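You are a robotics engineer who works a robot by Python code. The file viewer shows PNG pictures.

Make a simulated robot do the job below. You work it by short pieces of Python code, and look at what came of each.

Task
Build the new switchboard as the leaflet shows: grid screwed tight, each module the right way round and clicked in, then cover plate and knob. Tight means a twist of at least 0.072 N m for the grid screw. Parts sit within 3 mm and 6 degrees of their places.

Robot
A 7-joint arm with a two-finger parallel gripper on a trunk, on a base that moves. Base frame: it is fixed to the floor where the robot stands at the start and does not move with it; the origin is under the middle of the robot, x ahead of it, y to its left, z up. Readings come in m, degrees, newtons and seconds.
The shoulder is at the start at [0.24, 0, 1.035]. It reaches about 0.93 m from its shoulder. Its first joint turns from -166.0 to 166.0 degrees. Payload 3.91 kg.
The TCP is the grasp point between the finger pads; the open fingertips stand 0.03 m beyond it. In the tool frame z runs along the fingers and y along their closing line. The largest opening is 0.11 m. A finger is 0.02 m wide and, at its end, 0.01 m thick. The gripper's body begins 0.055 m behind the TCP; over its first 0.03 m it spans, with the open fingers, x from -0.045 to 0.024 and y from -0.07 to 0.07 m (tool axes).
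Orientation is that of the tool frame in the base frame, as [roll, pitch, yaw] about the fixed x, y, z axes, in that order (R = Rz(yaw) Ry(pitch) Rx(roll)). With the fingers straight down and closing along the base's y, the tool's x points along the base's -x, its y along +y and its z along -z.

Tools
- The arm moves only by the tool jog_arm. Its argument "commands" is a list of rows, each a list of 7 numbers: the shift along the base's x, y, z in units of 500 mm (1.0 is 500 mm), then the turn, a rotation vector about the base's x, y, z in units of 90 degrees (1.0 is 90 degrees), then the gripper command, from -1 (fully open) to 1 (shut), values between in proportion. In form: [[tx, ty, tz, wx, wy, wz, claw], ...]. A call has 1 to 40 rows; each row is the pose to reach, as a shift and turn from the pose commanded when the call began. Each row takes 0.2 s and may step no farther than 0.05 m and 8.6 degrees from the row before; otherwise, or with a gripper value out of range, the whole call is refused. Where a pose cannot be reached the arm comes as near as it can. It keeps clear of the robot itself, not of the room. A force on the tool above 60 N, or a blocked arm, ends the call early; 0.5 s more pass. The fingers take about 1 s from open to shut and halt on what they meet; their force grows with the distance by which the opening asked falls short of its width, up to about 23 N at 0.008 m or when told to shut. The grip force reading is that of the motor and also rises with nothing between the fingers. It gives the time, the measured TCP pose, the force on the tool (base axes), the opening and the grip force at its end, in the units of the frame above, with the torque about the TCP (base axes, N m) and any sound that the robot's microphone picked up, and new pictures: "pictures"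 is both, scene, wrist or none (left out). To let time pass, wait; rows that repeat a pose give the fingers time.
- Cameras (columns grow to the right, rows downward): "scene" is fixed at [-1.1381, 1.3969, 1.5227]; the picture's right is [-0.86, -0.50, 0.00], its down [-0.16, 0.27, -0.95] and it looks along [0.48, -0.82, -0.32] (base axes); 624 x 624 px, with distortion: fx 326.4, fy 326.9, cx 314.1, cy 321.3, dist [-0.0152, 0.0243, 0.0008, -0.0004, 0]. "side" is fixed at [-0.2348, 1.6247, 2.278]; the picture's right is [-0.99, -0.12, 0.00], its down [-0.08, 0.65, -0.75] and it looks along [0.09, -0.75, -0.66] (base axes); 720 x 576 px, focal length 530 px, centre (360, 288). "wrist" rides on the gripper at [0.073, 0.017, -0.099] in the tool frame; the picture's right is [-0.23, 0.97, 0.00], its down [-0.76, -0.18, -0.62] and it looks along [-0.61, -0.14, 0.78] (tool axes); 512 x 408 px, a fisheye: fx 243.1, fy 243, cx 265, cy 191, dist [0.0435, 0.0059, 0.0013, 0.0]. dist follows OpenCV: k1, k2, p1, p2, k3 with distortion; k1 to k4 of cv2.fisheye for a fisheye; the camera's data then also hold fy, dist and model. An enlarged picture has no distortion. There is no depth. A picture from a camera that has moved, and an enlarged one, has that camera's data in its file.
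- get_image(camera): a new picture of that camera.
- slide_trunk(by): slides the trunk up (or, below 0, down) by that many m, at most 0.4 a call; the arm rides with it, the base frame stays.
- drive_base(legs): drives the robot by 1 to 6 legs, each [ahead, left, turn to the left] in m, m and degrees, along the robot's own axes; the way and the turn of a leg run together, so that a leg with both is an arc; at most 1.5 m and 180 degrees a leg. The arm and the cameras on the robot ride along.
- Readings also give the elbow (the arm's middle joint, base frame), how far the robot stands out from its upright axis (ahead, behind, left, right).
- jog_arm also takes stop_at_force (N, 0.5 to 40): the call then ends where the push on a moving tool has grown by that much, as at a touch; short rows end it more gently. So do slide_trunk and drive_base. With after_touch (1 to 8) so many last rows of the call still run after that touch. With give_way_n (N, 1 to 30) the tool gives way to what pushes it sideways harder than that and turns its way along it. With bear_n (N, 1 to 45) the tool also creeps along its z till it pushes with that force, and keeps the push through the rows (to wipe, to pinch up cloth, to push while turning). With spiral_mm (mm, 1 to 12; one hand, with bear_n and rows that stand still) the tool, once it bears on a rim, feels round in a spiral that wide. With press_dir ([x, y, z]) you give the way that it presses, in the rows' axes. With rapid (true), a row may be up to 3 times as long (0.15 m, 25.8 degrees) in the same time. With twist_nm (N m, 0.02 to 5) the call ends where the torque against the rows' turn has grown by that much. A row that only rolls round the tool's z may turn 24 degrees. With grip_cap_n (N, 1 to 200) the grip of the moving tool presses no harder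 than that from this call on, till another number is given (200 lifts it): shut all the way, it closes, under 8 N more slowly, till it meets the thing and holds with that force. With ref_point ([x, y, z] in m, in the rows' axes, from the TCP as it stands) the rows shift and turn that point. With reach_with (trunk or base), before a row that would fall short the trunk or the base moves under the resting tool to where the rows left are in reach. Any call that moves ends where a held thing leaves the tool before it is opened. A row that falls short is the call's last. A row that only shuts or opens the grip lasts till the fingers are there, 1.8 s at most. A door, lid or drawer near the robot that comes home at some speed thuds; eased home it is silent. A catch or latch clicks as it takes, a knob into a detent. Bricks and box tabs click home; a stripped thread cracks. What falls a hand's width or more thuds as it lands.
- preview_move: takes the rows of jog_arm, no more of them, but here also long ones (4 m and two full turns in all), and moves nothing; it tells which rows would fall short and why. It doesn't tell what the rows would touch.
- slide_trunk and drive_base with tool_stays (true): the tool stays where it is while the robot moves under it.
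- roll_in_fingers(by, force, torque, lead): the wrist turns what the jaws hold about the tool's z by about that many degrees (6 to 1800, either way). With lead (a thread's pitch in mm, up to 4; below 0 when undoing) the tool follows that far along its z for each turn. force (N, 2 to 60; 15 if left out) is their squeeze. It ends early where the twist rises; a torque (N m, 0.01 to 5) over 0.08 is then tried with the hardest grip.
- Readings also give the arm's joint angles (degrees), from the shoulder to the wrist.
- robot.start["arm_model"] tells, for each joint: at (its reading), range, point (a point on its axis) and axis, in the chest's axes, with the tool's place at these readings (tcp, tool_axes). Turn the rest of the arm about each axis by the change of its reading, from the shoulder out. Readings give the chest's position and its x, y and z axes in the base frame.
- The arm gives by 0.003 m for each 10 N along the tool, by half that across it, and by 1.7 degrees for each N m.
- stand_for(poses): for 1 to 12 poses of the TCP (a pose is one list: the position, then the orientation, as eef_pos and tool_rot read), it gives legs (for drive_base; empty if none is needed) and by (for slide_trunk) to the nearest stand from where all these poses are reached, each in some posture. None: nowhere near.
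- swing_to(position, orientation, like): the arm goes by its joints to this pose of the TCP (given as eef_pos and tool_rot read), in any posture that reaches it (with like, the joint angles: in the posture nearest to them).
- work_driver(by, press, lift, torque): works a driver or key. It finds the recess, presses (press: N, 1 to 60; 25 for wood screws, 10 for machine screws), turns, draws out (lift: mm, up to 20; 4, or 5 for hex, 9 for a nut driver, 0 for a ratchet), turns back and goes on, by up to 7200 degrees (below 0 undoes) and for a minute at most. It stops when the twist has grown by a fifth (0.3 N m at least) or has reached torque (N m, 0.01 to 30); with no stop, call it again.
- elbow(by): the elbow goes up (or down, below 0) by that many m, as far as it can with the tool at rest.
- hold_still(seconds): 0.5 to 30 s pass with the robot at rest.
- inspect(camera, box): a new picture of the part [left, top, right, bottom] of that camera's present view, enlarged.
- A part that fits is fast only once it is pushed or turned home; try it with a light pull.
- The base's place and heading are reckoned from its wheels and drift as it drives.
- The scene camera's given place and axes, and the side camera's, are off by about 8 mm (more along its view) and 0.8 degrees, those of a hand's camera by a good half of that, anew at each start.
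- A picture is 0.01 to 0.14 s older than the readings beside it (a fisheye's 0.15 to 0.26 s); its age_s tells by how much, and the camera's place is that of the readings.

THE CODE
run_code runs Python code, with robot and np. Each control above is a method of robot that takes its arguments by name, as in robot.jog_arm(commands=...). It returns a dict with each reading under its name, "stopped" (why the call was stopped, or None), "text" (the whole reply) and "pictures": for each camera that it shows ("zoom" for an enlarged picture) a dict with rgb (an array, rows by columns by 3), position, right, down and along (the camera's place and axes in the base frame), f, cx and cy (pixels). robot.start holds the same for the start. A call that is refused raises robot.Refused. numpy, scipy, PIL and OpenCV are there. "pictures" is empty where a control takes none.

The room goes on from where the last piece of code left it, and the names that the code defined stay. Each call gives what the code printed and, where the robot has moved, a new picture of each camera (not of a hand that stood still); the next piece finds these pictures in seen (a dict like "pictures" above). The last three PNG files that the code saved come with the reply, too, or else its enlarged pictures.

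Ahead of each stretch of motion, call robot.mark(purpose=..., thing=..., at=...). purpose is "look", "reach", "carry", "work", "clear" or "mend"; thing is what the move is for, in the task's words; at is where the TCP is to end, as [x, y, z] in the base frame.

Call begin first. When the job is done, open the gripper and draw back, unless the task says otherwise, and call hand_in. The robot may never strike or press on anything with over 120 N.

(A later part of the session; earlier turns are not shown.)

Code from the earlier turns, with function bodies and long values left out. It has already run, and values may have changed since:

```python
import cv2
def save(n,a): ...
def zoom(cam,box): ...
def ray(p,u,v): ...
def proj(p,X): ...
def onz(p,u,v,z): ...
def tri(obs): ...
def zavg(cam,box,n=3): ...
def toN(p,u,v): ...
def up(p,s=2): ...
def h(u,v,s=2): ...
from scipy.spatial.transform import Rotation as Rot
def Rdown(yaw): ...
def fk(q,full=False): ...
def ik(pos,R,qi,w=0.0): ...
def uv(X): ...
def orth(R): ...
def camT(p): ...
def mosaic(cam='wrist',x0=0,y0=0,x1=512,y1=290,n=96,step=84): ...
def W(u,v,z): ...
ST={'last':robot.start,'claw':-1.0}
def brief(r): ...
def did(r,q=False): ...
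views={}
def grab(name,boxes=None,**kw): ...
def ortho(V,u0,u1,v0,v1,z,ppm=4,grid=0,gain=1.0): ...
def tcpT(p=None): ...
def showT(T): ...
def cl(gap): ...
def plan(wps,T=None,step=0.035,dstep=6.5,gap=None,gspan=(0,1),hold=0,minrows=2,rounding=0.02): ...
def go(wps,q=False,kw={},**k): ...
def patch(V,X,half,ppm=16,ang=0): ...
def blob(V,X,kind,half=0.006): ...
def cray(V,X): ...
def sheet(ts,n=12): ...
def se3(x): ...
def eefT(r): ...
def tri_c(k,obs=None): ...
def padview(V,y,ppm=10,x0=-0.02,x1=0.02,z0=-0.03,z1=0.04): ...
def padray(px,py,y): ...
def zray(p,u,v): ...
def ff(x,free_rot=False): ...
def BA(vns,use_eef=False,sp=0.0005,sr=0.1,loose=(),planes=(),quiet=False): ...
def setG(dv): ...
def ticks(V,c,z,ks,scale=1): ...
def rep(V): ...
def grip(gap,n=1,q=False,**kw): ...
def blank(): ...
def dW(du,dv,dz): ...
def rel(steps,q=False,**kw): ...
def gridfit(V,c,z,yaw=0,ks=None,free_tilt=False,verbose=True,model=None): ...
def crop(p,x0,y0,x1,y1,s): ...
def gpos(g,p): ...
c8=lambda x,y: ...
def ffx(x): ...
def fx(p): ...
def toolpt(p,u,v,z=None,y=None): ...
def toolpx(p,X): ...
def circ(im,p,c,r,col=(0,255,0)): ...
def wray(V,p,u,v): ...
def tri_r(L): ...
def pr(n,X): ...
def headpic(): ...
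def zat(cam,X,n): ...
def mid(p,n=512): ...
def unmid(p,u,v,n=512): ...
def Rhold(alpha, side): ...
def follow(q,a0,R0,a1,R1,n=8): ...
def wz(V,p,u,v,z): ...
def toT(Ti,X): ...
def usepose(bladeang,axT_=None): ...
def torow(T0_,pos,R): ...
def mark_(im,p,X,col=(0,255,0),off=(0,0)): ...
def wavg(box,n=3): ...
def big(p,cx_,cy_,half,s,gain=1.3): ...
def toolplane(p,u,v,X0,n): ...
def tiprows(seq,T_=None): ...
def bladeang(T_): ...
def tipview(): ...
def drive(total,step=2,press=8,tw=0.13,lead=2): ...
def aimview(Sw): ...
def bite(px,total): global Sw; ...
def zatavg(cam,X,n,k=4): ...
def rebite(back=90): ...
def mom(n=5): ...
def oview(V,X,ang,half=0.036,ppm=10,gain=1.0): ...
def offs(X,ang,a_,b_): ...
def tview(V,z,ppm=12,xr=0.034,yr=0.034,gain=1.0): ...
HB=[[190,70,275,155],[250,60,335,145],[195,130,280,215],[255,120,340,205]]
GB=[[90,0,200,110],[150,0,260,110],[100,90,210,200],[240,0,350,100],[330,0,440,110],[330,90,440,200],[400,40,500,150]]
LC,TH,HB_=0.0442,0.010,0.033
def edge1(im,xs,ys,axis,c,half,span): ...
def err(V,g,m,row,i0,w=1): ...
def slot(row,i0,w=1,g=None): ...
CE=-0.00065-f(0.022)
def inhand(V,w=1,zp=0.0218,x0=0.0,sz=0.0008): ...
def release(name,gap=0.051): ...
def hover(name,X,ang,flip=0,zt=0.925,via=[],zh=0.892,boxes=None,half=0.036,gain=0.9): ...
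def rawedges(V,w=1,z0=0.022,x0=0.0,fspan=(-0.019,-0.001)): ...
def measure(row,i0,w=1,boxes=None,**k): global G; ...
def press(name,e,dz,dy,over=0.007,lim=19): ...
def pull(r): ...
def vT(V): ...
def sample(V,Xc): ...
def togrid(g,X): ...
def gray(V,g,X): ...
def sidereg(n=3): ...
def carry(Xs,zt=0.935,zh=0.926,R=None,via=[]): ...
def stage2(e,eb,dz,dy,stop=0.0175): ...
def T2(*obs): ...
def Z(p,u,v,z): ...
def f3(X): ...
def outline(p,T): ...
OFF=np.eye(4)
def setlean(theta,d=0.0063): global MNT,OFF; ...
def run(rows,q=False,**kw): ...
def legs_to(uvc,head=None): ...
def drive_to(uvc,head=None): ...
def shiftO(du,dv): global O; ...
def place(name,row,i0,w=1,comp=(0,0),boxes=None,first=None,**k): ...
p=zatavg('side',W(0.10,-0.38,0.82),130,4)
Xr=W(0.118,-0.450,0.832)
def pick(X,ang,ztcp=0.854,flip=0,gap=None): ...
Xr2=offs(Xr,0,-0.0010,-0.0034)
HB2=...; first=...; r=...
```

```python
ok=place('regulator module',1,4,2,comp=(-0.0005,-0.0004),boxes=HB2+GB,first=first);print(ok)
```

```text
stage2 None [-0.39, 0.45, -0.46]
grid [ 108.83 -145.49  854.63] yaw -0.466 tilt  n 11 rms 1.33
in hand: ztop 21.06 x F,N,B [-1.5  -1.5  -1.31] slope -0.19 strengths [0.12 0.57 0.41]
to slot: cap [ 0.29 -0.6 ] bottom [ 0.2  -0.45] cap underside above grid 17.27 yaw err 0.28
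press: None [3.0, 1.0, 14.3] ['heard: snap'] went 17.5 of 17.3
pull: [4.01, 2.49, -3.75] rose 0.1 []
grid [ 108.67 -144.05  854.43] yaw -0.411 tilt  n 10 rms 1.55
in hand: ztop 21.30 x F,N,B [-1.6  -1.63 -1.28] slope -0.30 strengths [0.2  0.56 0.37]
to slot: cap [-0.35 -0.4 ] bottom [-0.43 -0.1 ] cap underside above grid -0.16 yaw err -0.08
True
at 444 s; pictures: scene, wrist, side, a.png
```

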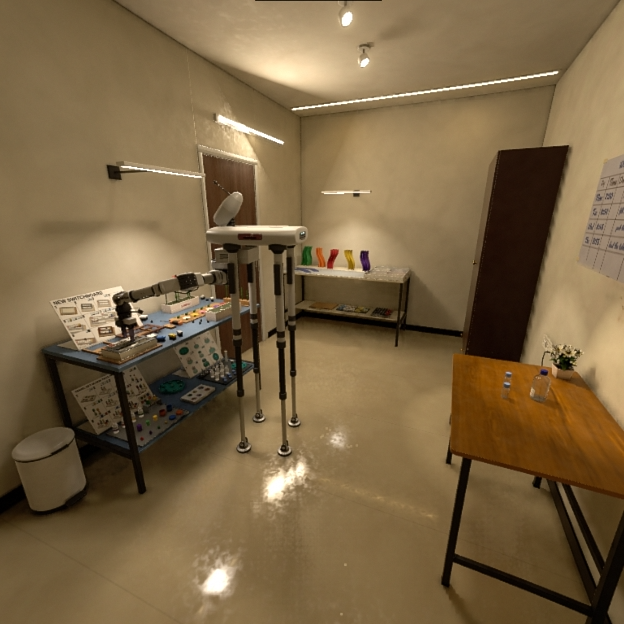

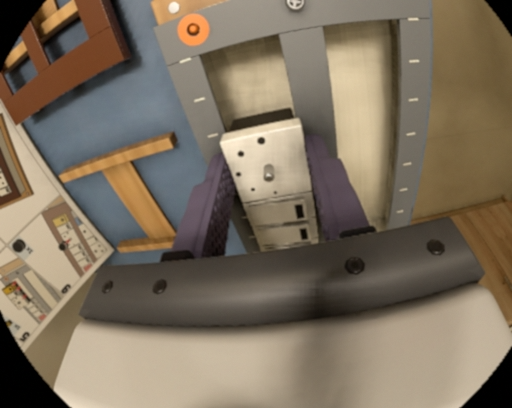

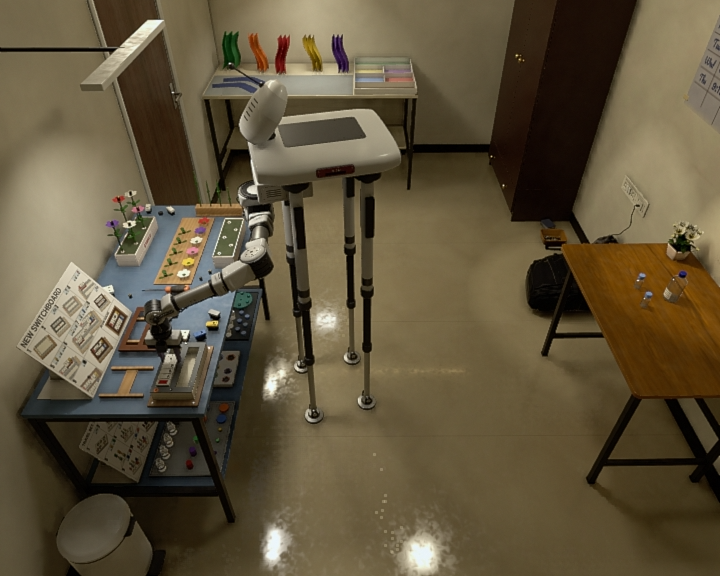

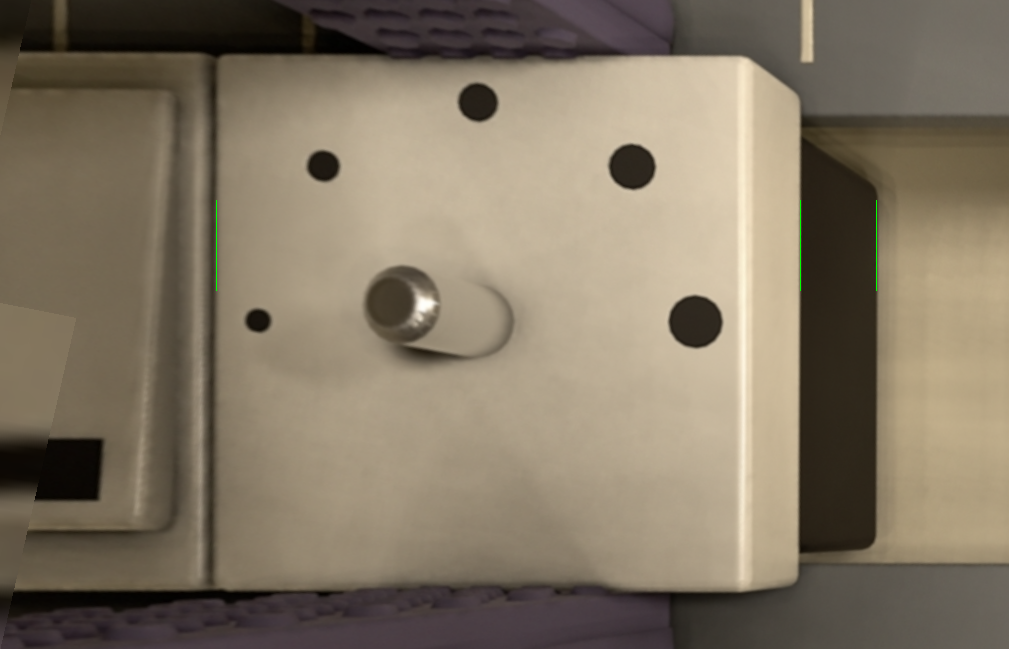

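```python
release('regulator module');setlean(12)
XF=W(0.505,-0.511,0.832);angF=-7.5
p=tcpT()[:3,3];R=Rdown(7.5+angF-90)
viaF=[(W(0.19,-0.26,0.93),None),(W(0.38,-0.525,0.93),R)]
wps=[(np.r_[p[:2],0.915],None)]+viaF+[(W(0.485,-0.52,0.92),R),(np.r_[XF[:2],0.892],None)]
rows=plan(wps,gap=0.06,gspan=(0.25,0.7),hold=2,step=0.04,dstep=7.5,rounding=0.025)
print(len(rows));print(robot.preview_move(commands=rows)['text'])
pz=zatavg('side',W(0.48,-0.50,0.86),130,4);save('a.png',pz['rgb'])
```

```text
20
every row is in reach
at 445 s; pictures: scene, wrist, side, a.png
```

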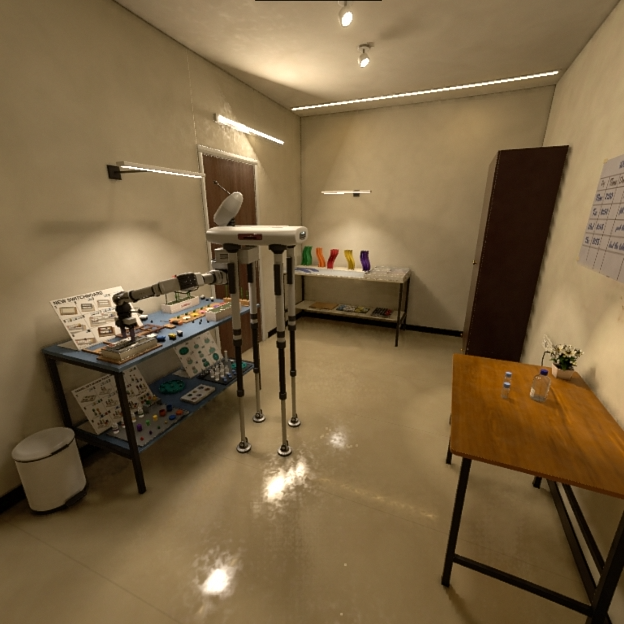

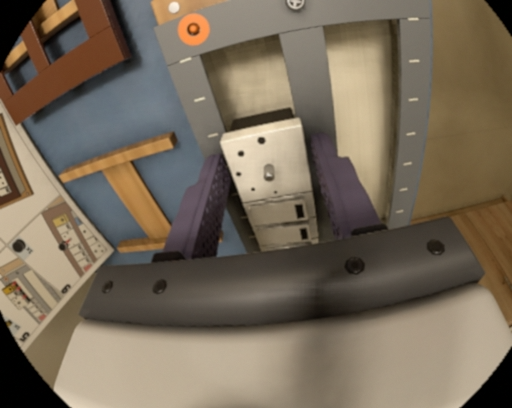

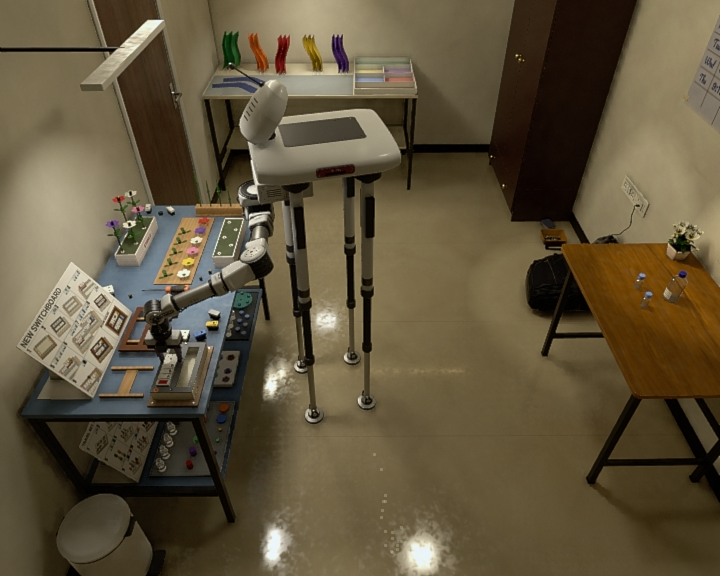

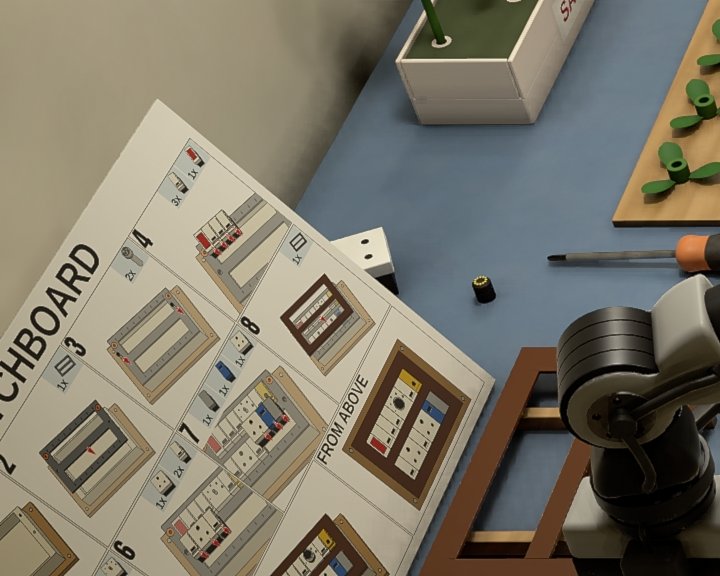

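```python
robot.mark(purpose='reach',thing='switch module',at=[XF[0],XF[1],0.854])
r=go(wps,gap=0.06,gspan=(0.25,0.7),hold=2,step=0.04,dstep=7.5,rounding=0.025)
MB2=[[150,40,270,160],[260,30,380,150],[160,140,280,260],[260,130,380,250]]
V=grab('m',boxes=MB2);save('a.png',oview(V,XF,angF,half=0.036,gain=1.1))
```

```text
time_s:449.4 | eef_pos:[0.9858, 0.1831, 0.8942] | tool_rot:[179.9, 11.8, -90.1] | force:[-0.7, 0.8, -0.3] | moment:[0.0, -0.03, -0.02] | finger_gap:0.0595 | gripper_force:0.1 | joint angles:[-25.9, 96.0, 108.1, 64.3, 88.0, 79.7, 73.5]
    None ['mean force: [0.49, 0.31, -0.2]', "joints allow a turn about the tool's z of: [90.0, -240.0]"]
   cam-TCP uv [ 0.505  -0.5128] z 0.8944 xyz [0.9855 0.1883 0.8944] rpy [179.88  -0.19 -90.06]  miss mm [ 0.26 -1.75  2.39]
at 449 s; pictures: scene, wrist, side, a.png
```

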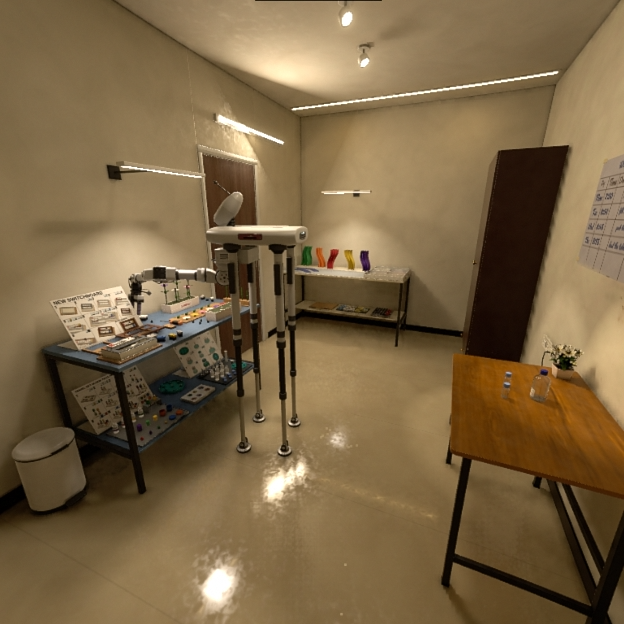

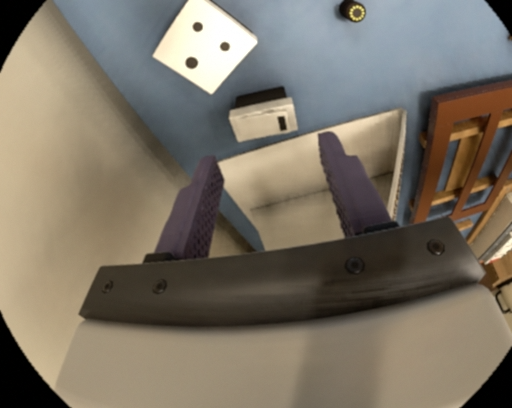

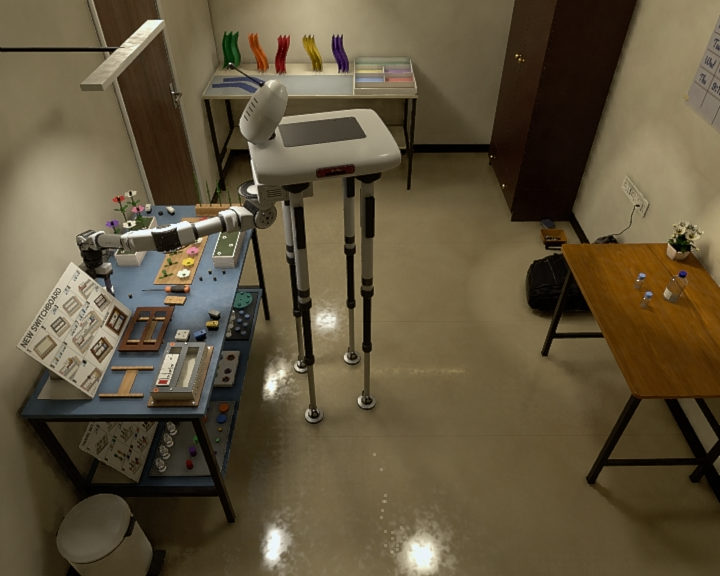

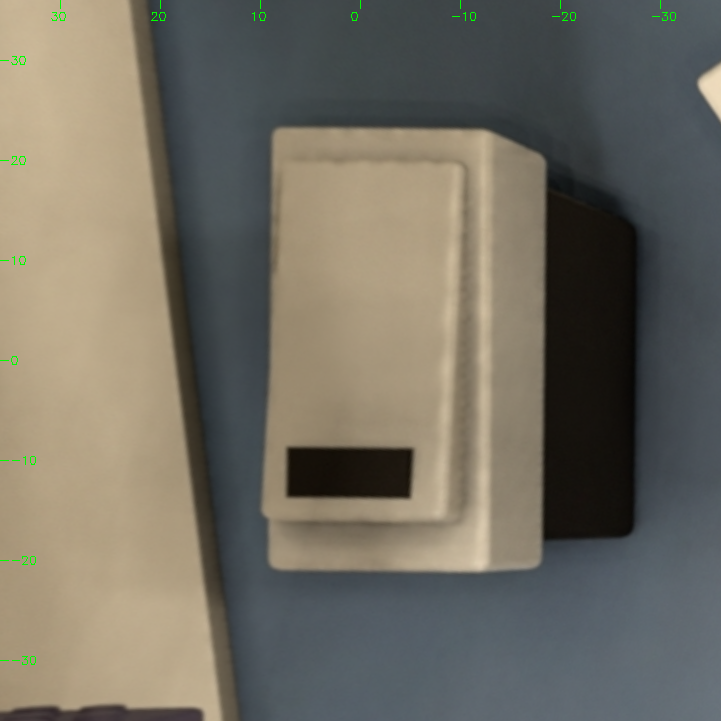

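```python
XF2=offs(XF,angF,0.00105,-0.0020)
r=pick(XF2,-8.0)
if 0.041<r['finger_gap']<0.046:
    S=slot(1,6);robot.mark(purpose='carry',thing='switch module',at=[S[0],S[1],0.888])
    r=carry(S,via=[(W(0.48,-0.525,0.925),None),(W(0.38,-0.525,0.935),None)])
    first=measure(1,6,1,HB+GB);save('a.png',first[0]['vis'])
```

```text
gap 0.0438 22.9 [-0.1, -1.0, -0.9] uv [ 0.5041 -0.5125] z 0.8528 xyz [0.9846 0.1884 0.8528] rpy [-1.7995e+02 -7.0000e-02 -9.0510e+01]
grid [ 108.12 -144.4   854.98] yaw -0.476 tilt  n 11 rms 1.13
in hand: ztop 21.28 x F,N,B [0.32 0.34 0.22] slope 0.21 strengths [0.07 0.49 0.07]
to slot: cap [-0.84  0.13] bottom [-0.85 -0.06] cap underside above grid 40.77 yaw err -0.62
at 457 s; pictures: scene, wrist, side, a.png
```

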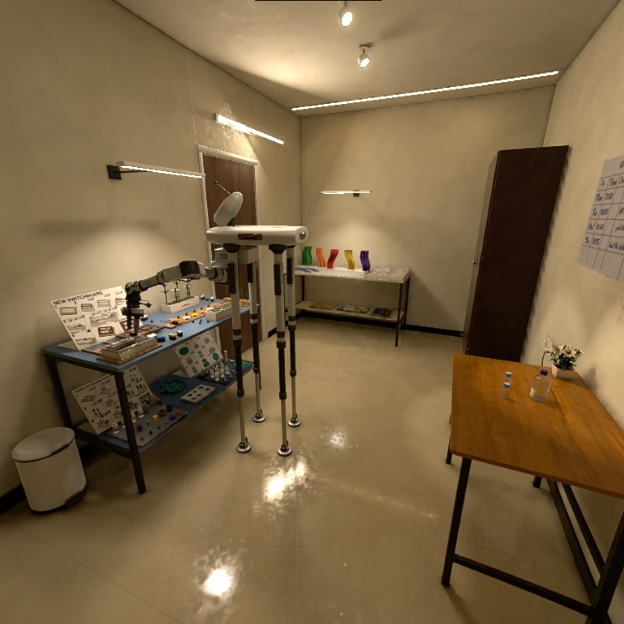

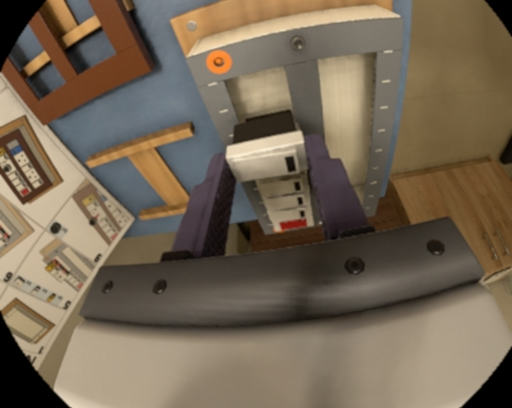

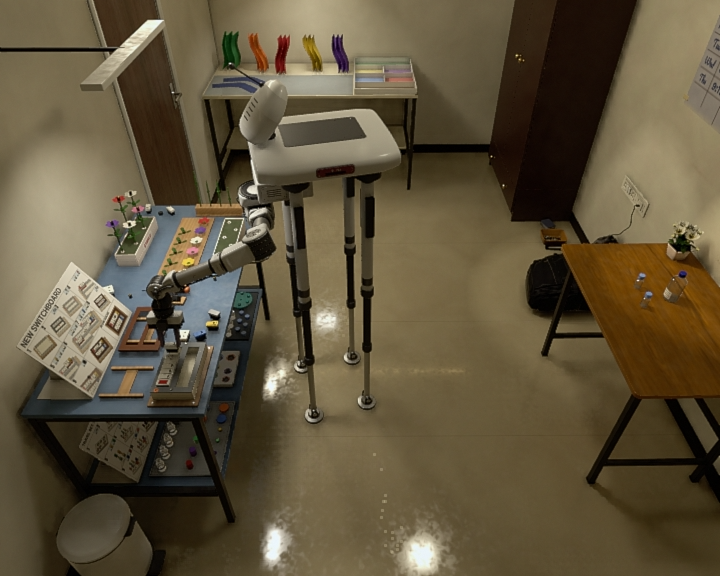

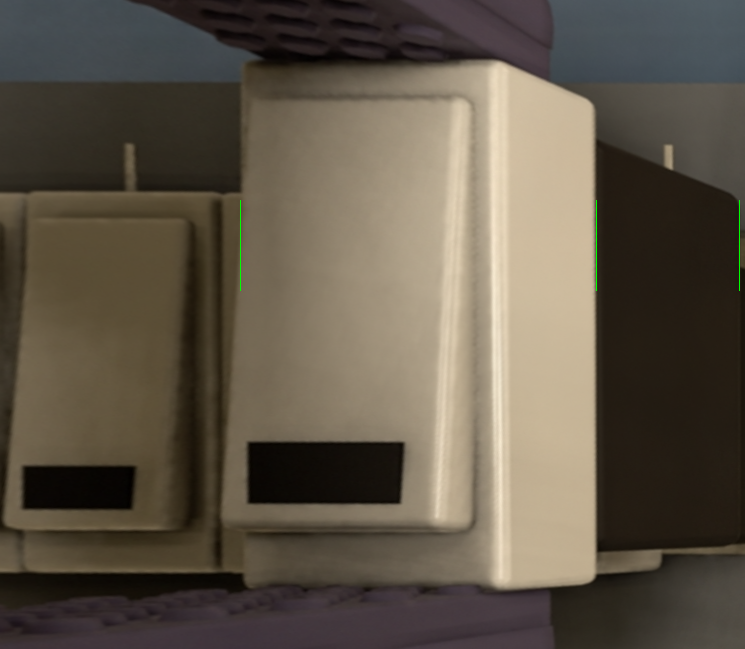

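```python
V=views['h']
im,xs,ys=tview(V,0.022,xr=0.031,yr=0.027)
for sp in [(-0.021,-0.019),(-0.019,-0.015),(-0.012,-0.006),(0.0185,0.0205)]:
    print(sp,np.round(np.array(edge1(im,xs,ys,0,-0.0107,0.0008,sp))*[1000,1,1],3))
print('y edges',[np.round(edge1(im,xs,ys,1,c,0.001,(-0.008,0.006))[0]*1000,2) for c in(-0.022,0.022)])
save('a.png',cv2.resize(np.clip(im[:,150:350]*1.3,0,255).astype(np.uint8),None,fx=2,fy=1.5))
```

```text
(-0.021, -0.019) [-10.796  -0.387   0.054]
(-0.019, -0.015) [-1.0983e+01 -2.0000e-03  1.7300e-01]
(-0.012, -0.006) [-10.949  -0.023   0.086]
(0.0185, 0.0205) [-1.0734e+01 -6.0000e-03  6.1000e-02]
y edges [np.float64(-21.83), np.float64(21.66)]
at 457 s; pictures: a.png
```

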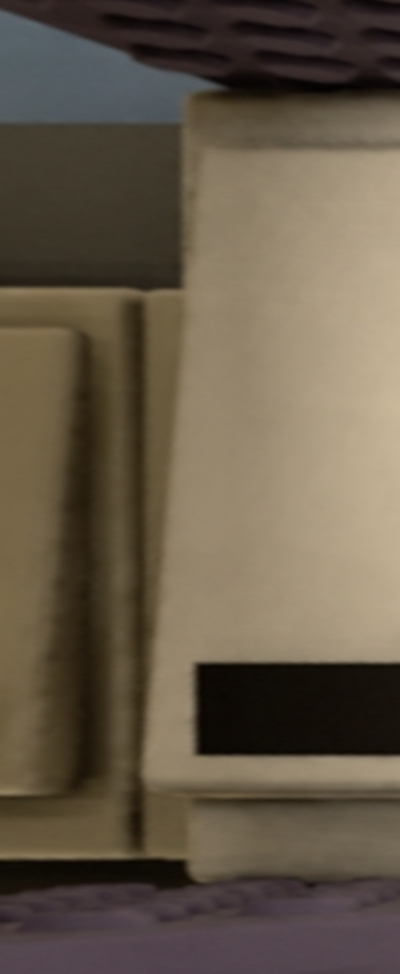

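```python
ok=place('switch module',1,6,1,comp=(-0.0005,-0.0004),boxes=HB+GB,first=first);print(ok)
```

```text
stage2 None [0.21, 0.11, -0.37]
grid [ 109.51 -143.58  854.4 ] yaw -0.393 tilt  n 10 rms 1.43
in hand: ztop 21.24 x F,N,B [0.39 0.4  0.17] slope 0.09 strengths [0.12 0.51 0.29]
to slot: cap [0.27 0.  ] bottom [ 0.27 -0.25] cap underside above grid 17.03 yaw err 0.08
press: None [-1.1, -3.2, 13.7] ['heard: snap'] went 15.4 of 17.0
pull: [3.1, -0.62, -2.75] rose -0.8 []
grid [ 109.23 -144.77  854.57] yaw -0.335 tilt  n 9 rms 1.54
in hand: ztop 21.12 x F,N,B [0.45 0.49 0.24] slope 0.09 strengths [0.34 0.5  0.25]
to slot: cap [-0.16  0.49] bottom [-0.21  0.25] cap underside above grid 0.8 yaw err 0.11
True
at 463 s; pictures: scene, wrist, side, a.png
```

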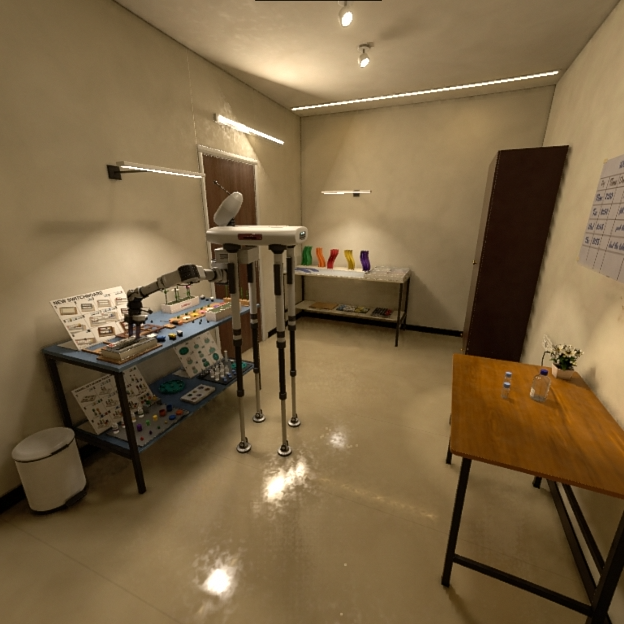

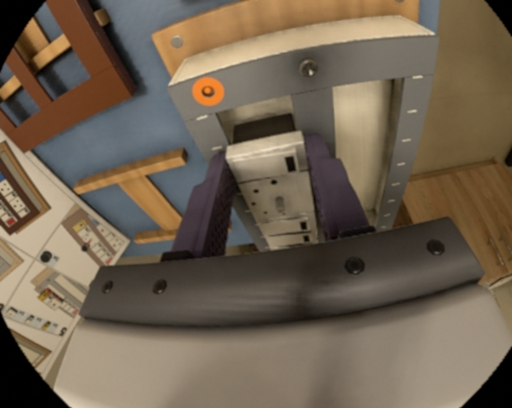

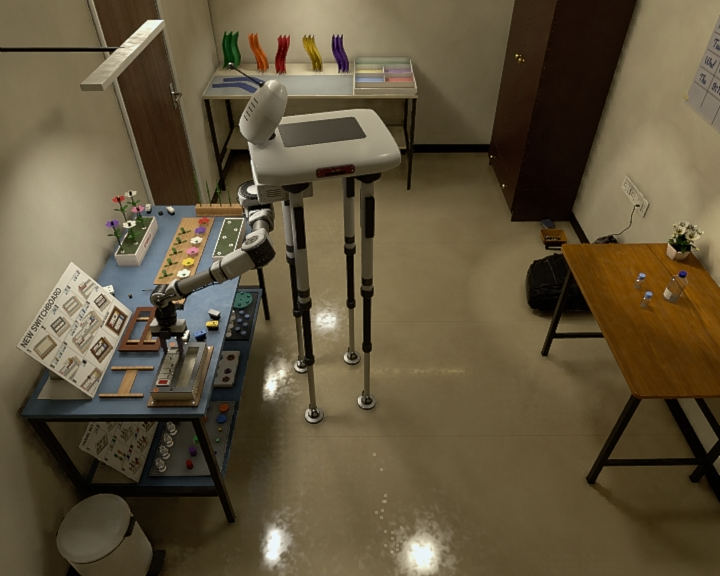

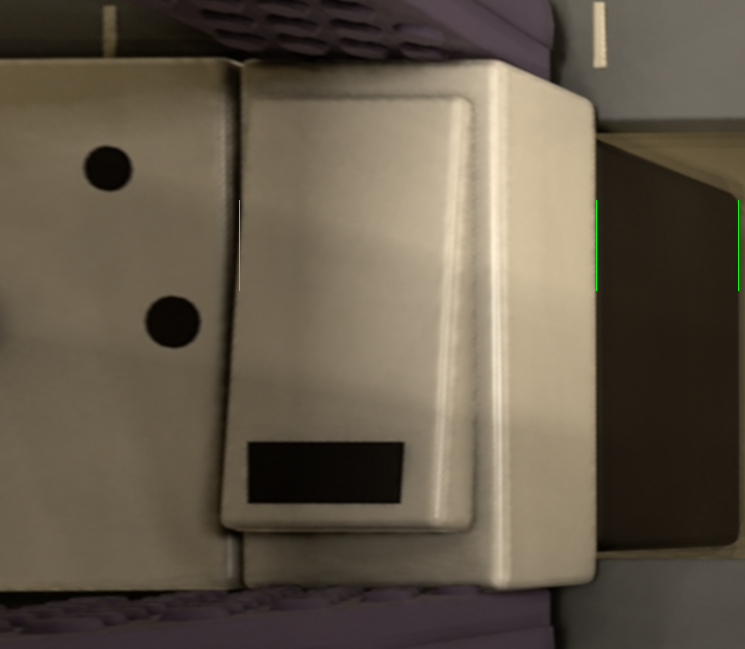

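```python
release('switch module');setlean(0)
XB=W(0.048,-0.375,0.832)
V=hover('bell push module',XB,0,boxes=MB2)
```

```text
time_s:465.9 | eef_pos:[0.5144, 0.264, 0.8949] | tool_rot:[180.0, 0.5, -82.5] | force:[0.2, 0.2, 0.5] | moment:[-0.01, 0.02, -0.04] | finger_gap:0.0596 | gripper_force:0.2 | joint angles:[-107.0, 104.6, 105.4, 133.8, 90.2, 69.0, 79.3]
    None ['mean force: [0.43, -0.37, 0.0]', "joints allow a turn about the tool's z of: [90.0, -250.0]"]
   cam-TCP uv [ 0.0466 -0.3761] z 0.8930 xyz [0.5132 0.2639 0.893 ] rpy [-179.98    0.42  -82.57]  miss mm [-1.22 -1.29  1.04]
at 466 s; pictures: scene, wrist, side, a.png
```

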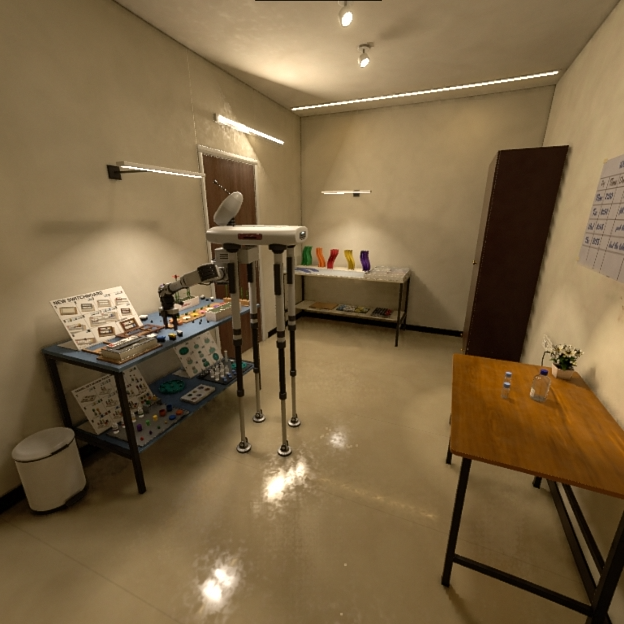

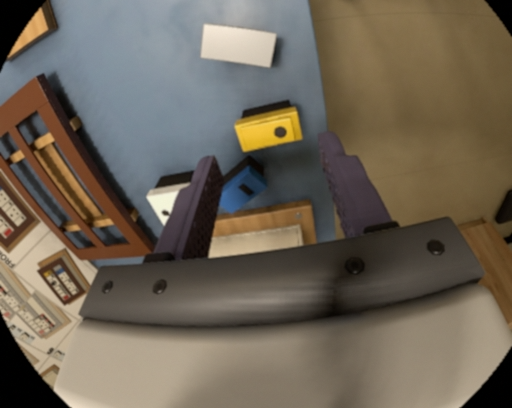

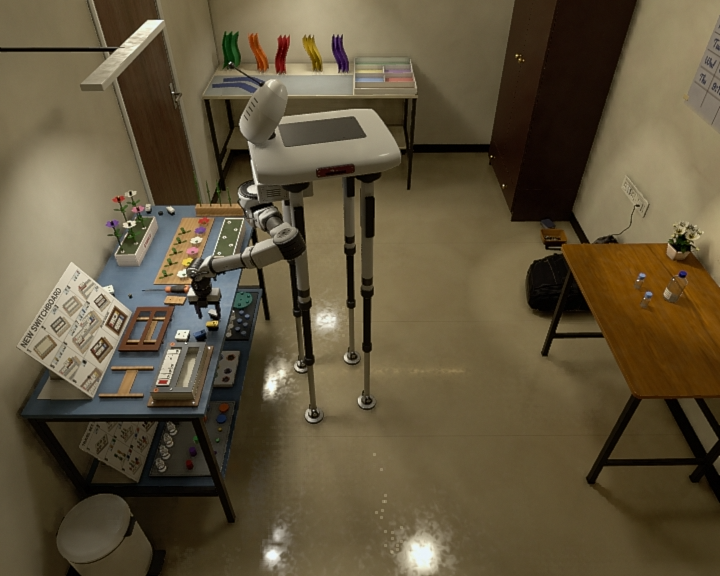

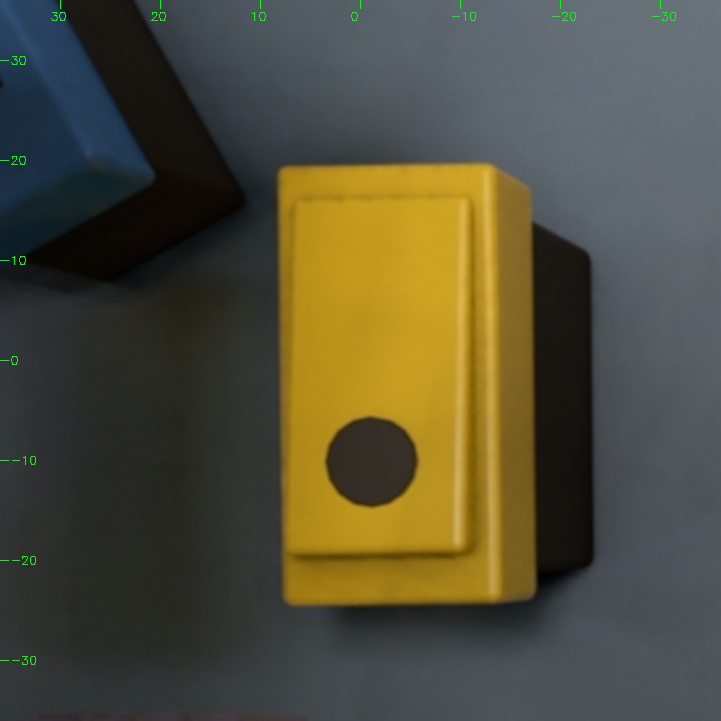

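```python
XB2=offs(XB,0,-0.0024,-0.00295)
r=pick(XB2,0.65)
if 0.041<r['finger_gap']<0.046:
    S=slot(1,7);robot.mark(purpose='carry',thing='bell push module',at=[S[0],S[1],0.888])
    r=carry(S)
    GB2=GB+[[150,100,260,210],[330,170,440,280],[400,130,500,240]]
    first=measure(1,7,1,HB+GB2);save('a.png',first[0]['vis'])
```

```text
gap 0.0433 23.1 [0.2, -0.6, 0.5] uv [ 0.0456 -0.376 ] z 0.8539 xyz [0.5121 0.2639 0.8539] rpy [ 1.799e+02 -8.000e-02 -8.182e+01]
grid [ 109.35 -145.02  853.44] yaw -0.412 tilt  n 9 rms 1.08
in hand: ztop 22.30 x F,N,B [-0.95 -0.97 -0.82] slope 0.16 strengths [0.2  0.44 0.39]
to slot: cap [-1.06  0.42] bottom [-1.11  0.59] cap underside above grid 38.76 yaw err -0.48
at 471 s; pictures: scene, wrist, side, a.png
```

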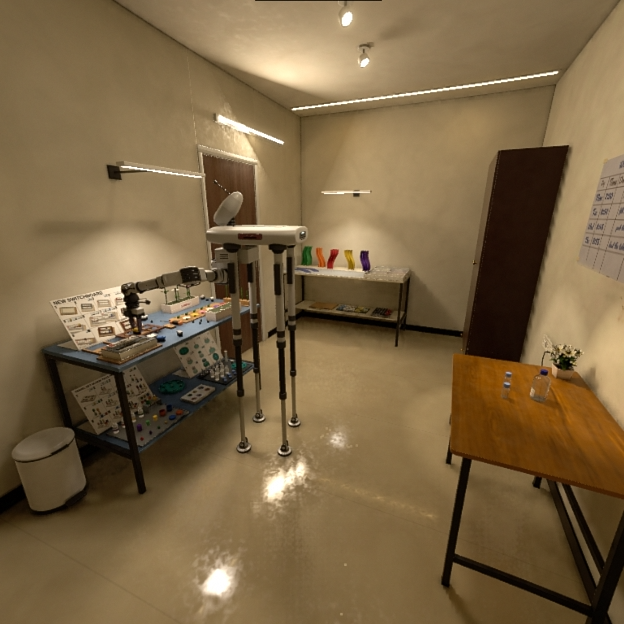

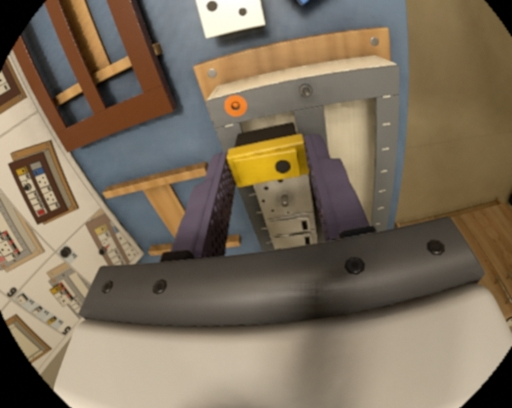

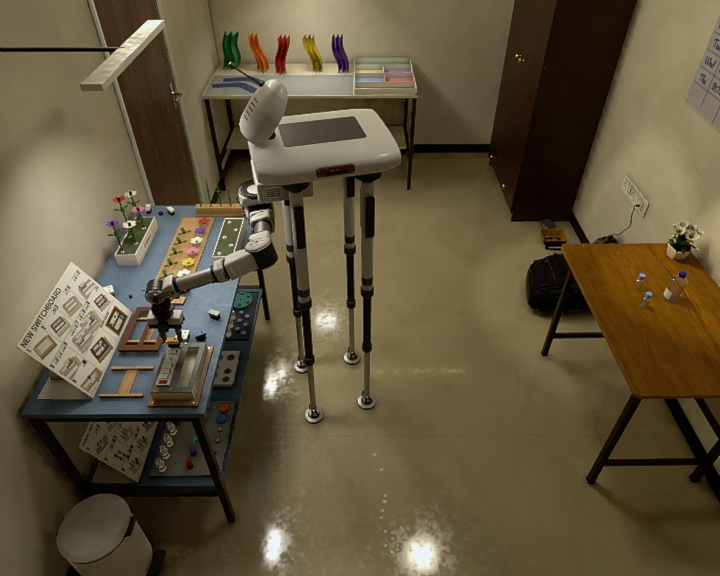

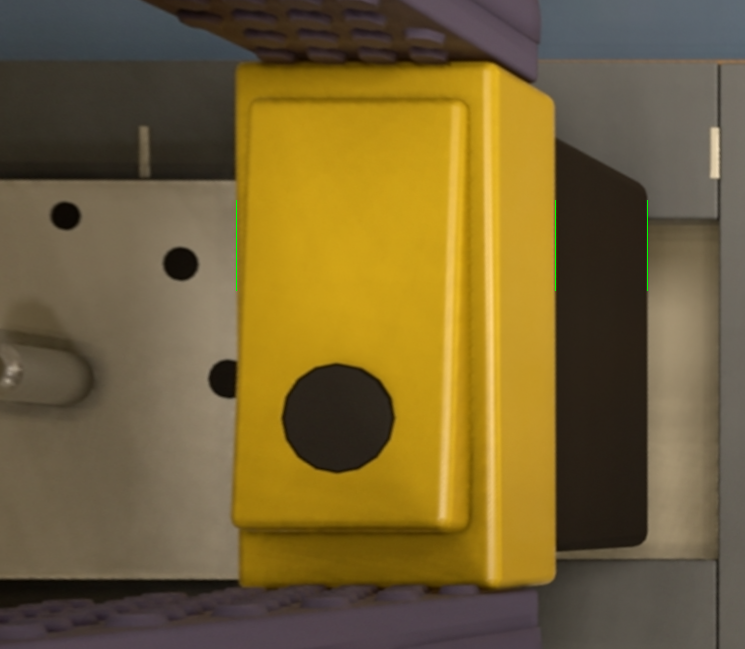

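```python
ok=place('bell push module',1,7,1,comp=(-0.0005,-0.0006),boxes=HB+GB2,first=first);print(ok)
```

```text
stage2 None [0.06, -0.3, -0.35]
grid [ 108.49 -145.39  854.93] yaw -0.294 tilt  n 8 rms 1.16
in hand: ztop 22.50 x F,N,B [-1.01 -1.06 -0.9 ] slope 0.17 strengths [0.16 0.43 0.33]
to slot: cap [-0.15 -0.37] bottom [-0.17 -0.2 ] cap underside above grid 17.44 yaw err -0.01
press: None [0.7, -0.6, 14.1] ['heard: snap'] went 18.2 of 17.4
pull: [3.04, 2.25, -4.38] rose 1.7 []
grid [ 109.3  -144.34  855.56] yaw -0.387 tilt  n 7 rms 1.39
in hand: ztop 20.48 x F,N,B [0.42 0.97 2.11] slope 0.20 strengths [0.12 0.58 0.  ]
to slot: cap [-0.01  1.66] bottom [-0.16  3.03] cap underside above grid 2.31 yaw err -0.02
True
at 477 s; pictures: scene, wrist, side, a.png
```

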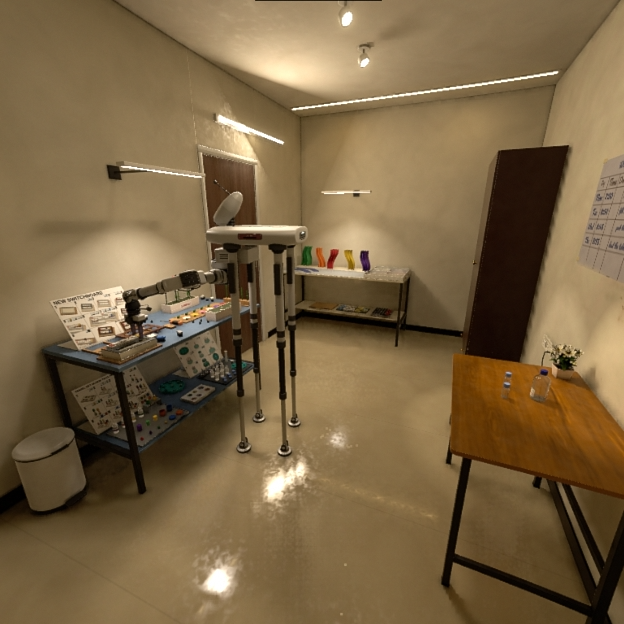

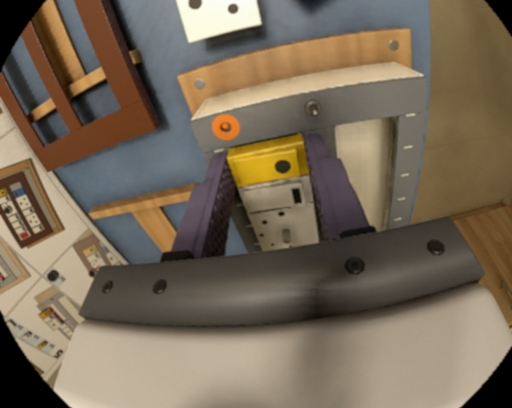

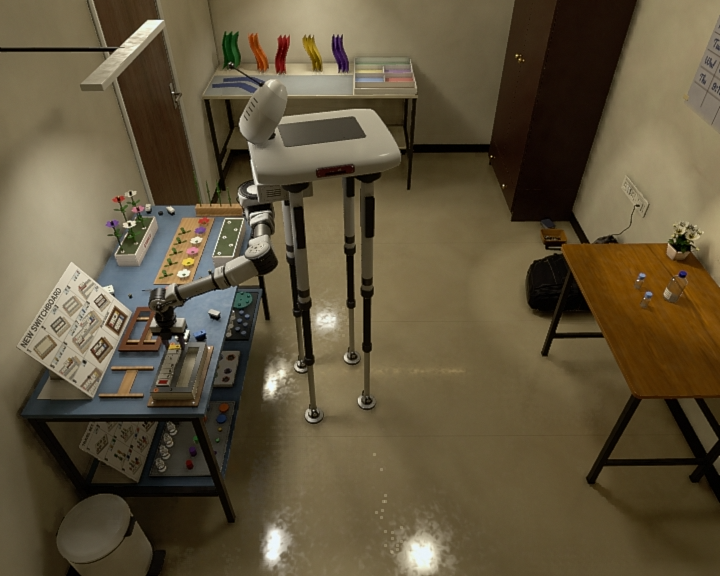

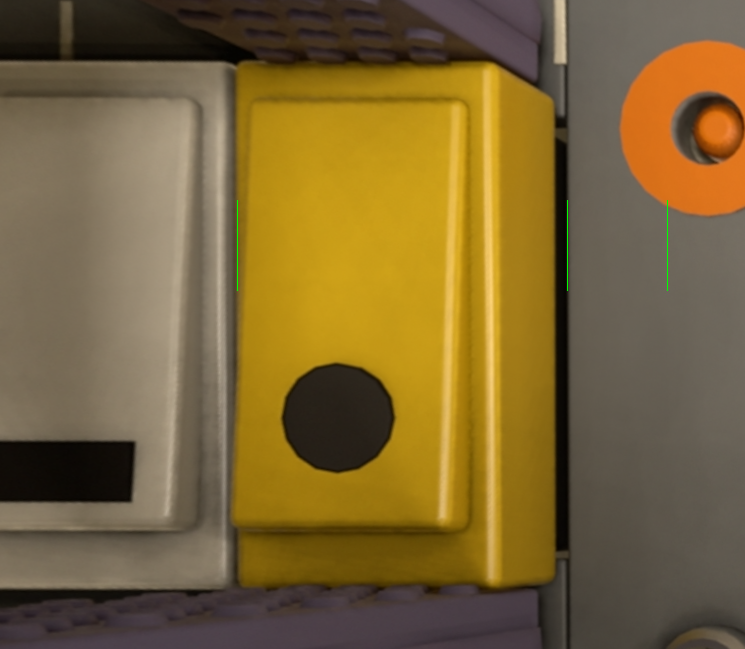

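```python
def offL(theta,d=0.0063): return np.eye(4) if theta==0 else se3([0,0,0.030-d,0,0,0])@se3([0,0,0,0,np.radians(theta),0])@se3([0,0,-0.022,0,0,0])
def realT(pos,yaw,lean=0):
    T=np.eye(4);T[:3,:3]=Rdown(yaw).as_matrix();T[:3,3]=pos;return T@np.linalg.inv(offL(lean))
def chestT(buv,head,z=1.146):
    c_,s_=np.cos(np.radians(head)),np.sin(np.radians(head));T=np.eye(4);T[:3,:3]=[[c_,-s_,0],[s_,c_,0],[0,0,1]];T[:3,3]=np.r_[W(*buv,0)[:2]+0.14*np.array([c_,s_]),z];return T
q_=np.array(ST['last']['joint angles']);T_,ps=fk(q_,True);print(ps.round(3))
for j4 in [2,10,20,30,40,50,60]:
    q2=q_.copy();q2[3]=j4;T_,ps=fk(q2,True);print(j4,np.linalg.norm(ps[5]-ps[1]).round(4),np.linalg.norm(T_[:3,3]-ps[6]).round(3))
print(uv([0.1479,-0.1382]))
```

```text
[[ 0.1    0.     0.1  ]
 [ 0.1    0.     0.   ]
 [ 0.098  0.107  0.017]
 [ 0.128  0.358  0.048]
 [ 0.243  0.382  0.018]
 [ 0.476  0.361 -0.052]
 [ 0.476  0.361 -0.122]]
2 0.7212 0.135
10 0.7235 0.135
20 0.7214 0.135
30 0.7138 0.135
40 0.7007 0.135
50 0.6824 0.135
60 0.6588 0.135
[-0.36805682 -0.72711213]
at 477 s; pictures: none, as the robot has not moved
```

```python
pa=zatavg('side',W(0.30,-1.05,0.9),170,4);pb=zatavg('scene',W(0.30,-1.05,0.9),110,4)
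def ov(p,pts,col):
    im=p['rgb'].copy();q=fx(robot.start['pictures']['side' if abs(p['position'][2]-2.278)<.05 else 'scene']);return im
save('a.png',pa['rgb']);save('b.png',pb['rgb']);print({k:v for k,v in pa.items() if k!='rgb'})
```

```text
{'position': array([-0.2348,  1.6247,  2.278 ]), 'right': array([-0.9923, -0.124 ,  0.    ]), 'down': array([-0.0816,  0.6528, -0.7531]), 'along': array([ 0.0934, -0.7473, -0.6579]), 'f': 2243.2, 'cx': 1105.4, 'cy': 614.1, 'age_s': 0.04}
at 477 s; pictures: a.png, b.png
```

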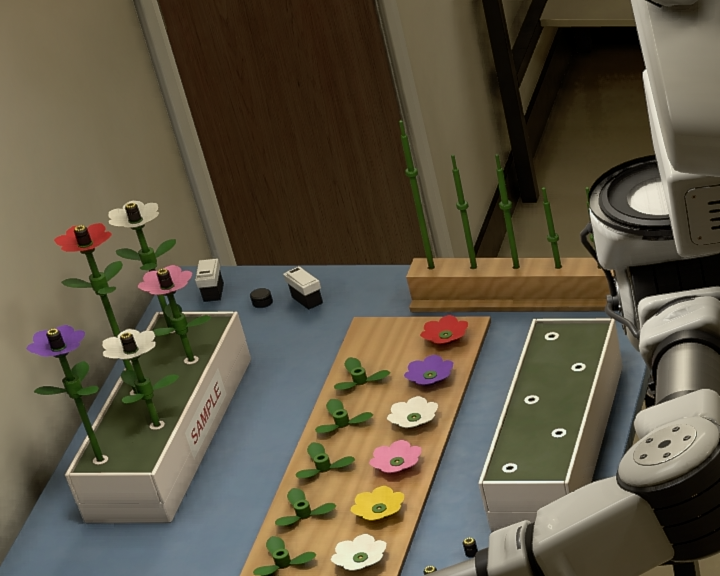

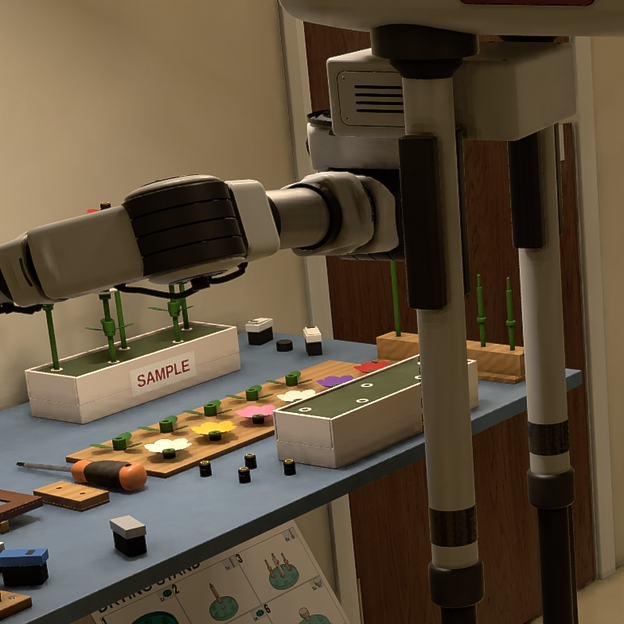

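```python
q=fx(pa)
def pix2(q,u,v,z):
    d=q['along']+q['right']*(u-q['cx'])/q['f']+q['down']*(v-q['cy'])/q['f'];return q['position']+d*(z-q['position'][2])/d[2]
def topof(q,B,u,v):
    zs=np.arange(B[2],1.2,0.001);P=proj(q,np.c_[np.tile(B[:2],(len(zs),1)),zs]);i=np.argmin(np.linalg.norm(P-[u,v],axis=1));return zs[i],np.linalg.norm(P[i]-[u,v])
OBS=[]
for nm,b,t,z,r_ in [('purple',(100,460),(55,332),0.86,.029),('white1',(157,425),(127,337),0.86,.029),('pink',(191,360),(164,271),0.86,.029),('red',(126,392),(81,228),0.86,.029),('white2',(160,328),(132,204),0.86,.029),
   ('s1',(431,268),(402,120),0.838,.006),('s2',(474,268),(453,155),0.838,.006),('s3',(516,268),(498,154),0.838,.006),('s4',(558,268),(545,187),0.838,.006),('s5',(600,268),(588,186),0.838,.006)]:
    B=pix2(q,*b,z);zt,e=topof(q,B,*t);print(nm,uv(B).round(3),round(zt,3),round(e,1));OBS.append((nm,B[:2],zt,r_))
for nm,px in [('swD',(208,268)),('swE',(302,280)),('knob',(261,294))]:
    print(nm,uv(pix2(q,*px,0.832 if nm!='knob' else 0.8115)).round(4))
```

```text
purple [ 0.519 -0.793] 1.019 2.7
white1 [ 0.479 -0.854] 0.972 0.6
pink [ 0.478 -0.973] 0.974 2.1
red [ 0.531 -0.913] 1.06 12.5
white2 [ 0.532 -1.035] 1.015 12.9
s1 [ 0.267 -1.191] 1.032 5.5
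s2 [ 0.216 -1.191] 0.988 3.7
s3 [ 0.167 -1.191] 0.989 5.2
s4 [ 0.117 -1.191] 0.947 2.4
s5 [ 0.068 -1.19 ] 0.948 2.4
swD [ 0.5345 -1.2016]
swE [ 0.4163 -1.1754]
knob [ 0.47   -1.1771]
at 477 s; pictures: none, as the robot has not moved
```

```python
HP=[]
for x in (-0.01,0.01):
    for y in (-0.042,0.042):
        for z in (0.03,0,-0.03,-0.055): HP.append((x,y,z,0.002))
for x in (-0.045,0,0.024):
    for y in (-0.07,-0.035,0,0.035,0.07):
        for z in (-0.055,-0.085,-0.115): HP.append((x,y,z,0.002))
HP+=[(0.073,0.017,-0.099,0.03),(0.08,0.017,-0.125,0.03),(0,0,-0.14,0.05),(0,0,-0.205,0.062)]
HP=np.array(HP)
def clearance(rows,T=None,sh=None):
    T=tcpT() if T is None else T;out={}
    for r_ in rows:
        Tt=T.copy();Tt[:3,3]=T[:3,3]+np.array(r_[:3])*0.5;Tt[:3,:3]=Rot.from_rotvec(np.array(r_[3:6])*np.pi/2).as_matrix()@T[:3,:3];Tr=Tt@np.linalg.inv(OFF)
        P=np.c_[HP[:,:3]@Tr[:3,:3].T+Tr[:3,3],HP[:,3]]
        if sh is not None:
            w_=P[-1,:3];P=np.r_[P,[np.r_[w_+(sh-w_)*t,0.045] for t in np.linspace(0,.6,10)]]
        for nm,c,zt,rr in OBS:
            dh=np.maximum(0,np.linalg.norm(P[:,:2]-c,axis=1)-rr);dv=np.maximum(0,P[:,2]-zt);d=(np.hypot(dh,dv)-P[:,3]).min();out[nm]=min(out.get(nm,9),d)
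        out['wall']=min(out.get('wall',9),0.607-(np.array([uv(x)[0] for x in P[:,:3]])+P[:,3]).max())
    return {k:round(float(v),3) for k,v in out.items() if v<0.09}
def shoulder():
    r=ST['last'];return np.array(r['chest position'])+0.1*np.array(r['chest axes'][0])
release('bell push module')
XD=W(0.5345,-1.199,0.832);angD=-76
p=tcpT()[:3,3];robot.mark(purpose='reach',thing='switch module',at=[XD[0],XD[1],0.854])
r=go([(np.r_[p[:2],0.92],None),(W(0.17,-0.30,0.945),None)],step=0.035,q=True)
r=drive_to((-0.362,-0.974))
setlean(12)
R=Rdown(7.5+angD-90)
wpsD=[(W(0.30,-0.80,0.95),Rdown(7.5-55-90)),(W(0.35,-1.02,0.95),R),(W(0.44,-1.16,0.935),None),(W(0.515,-1.197,0.92),None),(np.r_[XD[:2],0.892],None)]
rows=plan(wpsD,gap=0.06,gspan=(0.25,0.7),hold=2,step=0.04,dstep=7.5,rounding=0.03)
print(len(rows),robot.preview_move(commands=rows)['text'],clearance(rows,sh=shoulder()))
```

```text
time_s:482.4 | eef_pos:[0.6621, 0.1112, 0.9474] | tool_rot:[179.9, -0.1, -83.0] | force:[0.3, 0.2, -1.1] | moment:[0.02, 0.0, 0.0] | finger_gap:0.0516 | gripper_force:0.0 | joint angles:[-88.7, 104.9, 100.3, 108.3, 78.6, 75.9, 88.3]
legs [[-0.055 -0.241  0.   ]] base uv [-0.362 -0.975] 22.1 elbow [-178. -566. 1229.] tcp [ 174. -547.  947.]
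25 every row is in reach {'pink': 0.062, 'white2': 0.051, 's1': 0.033, 's2': 0.086, 'wall': 0.027}
at 482 s; pictures: scene, wrist, side
```

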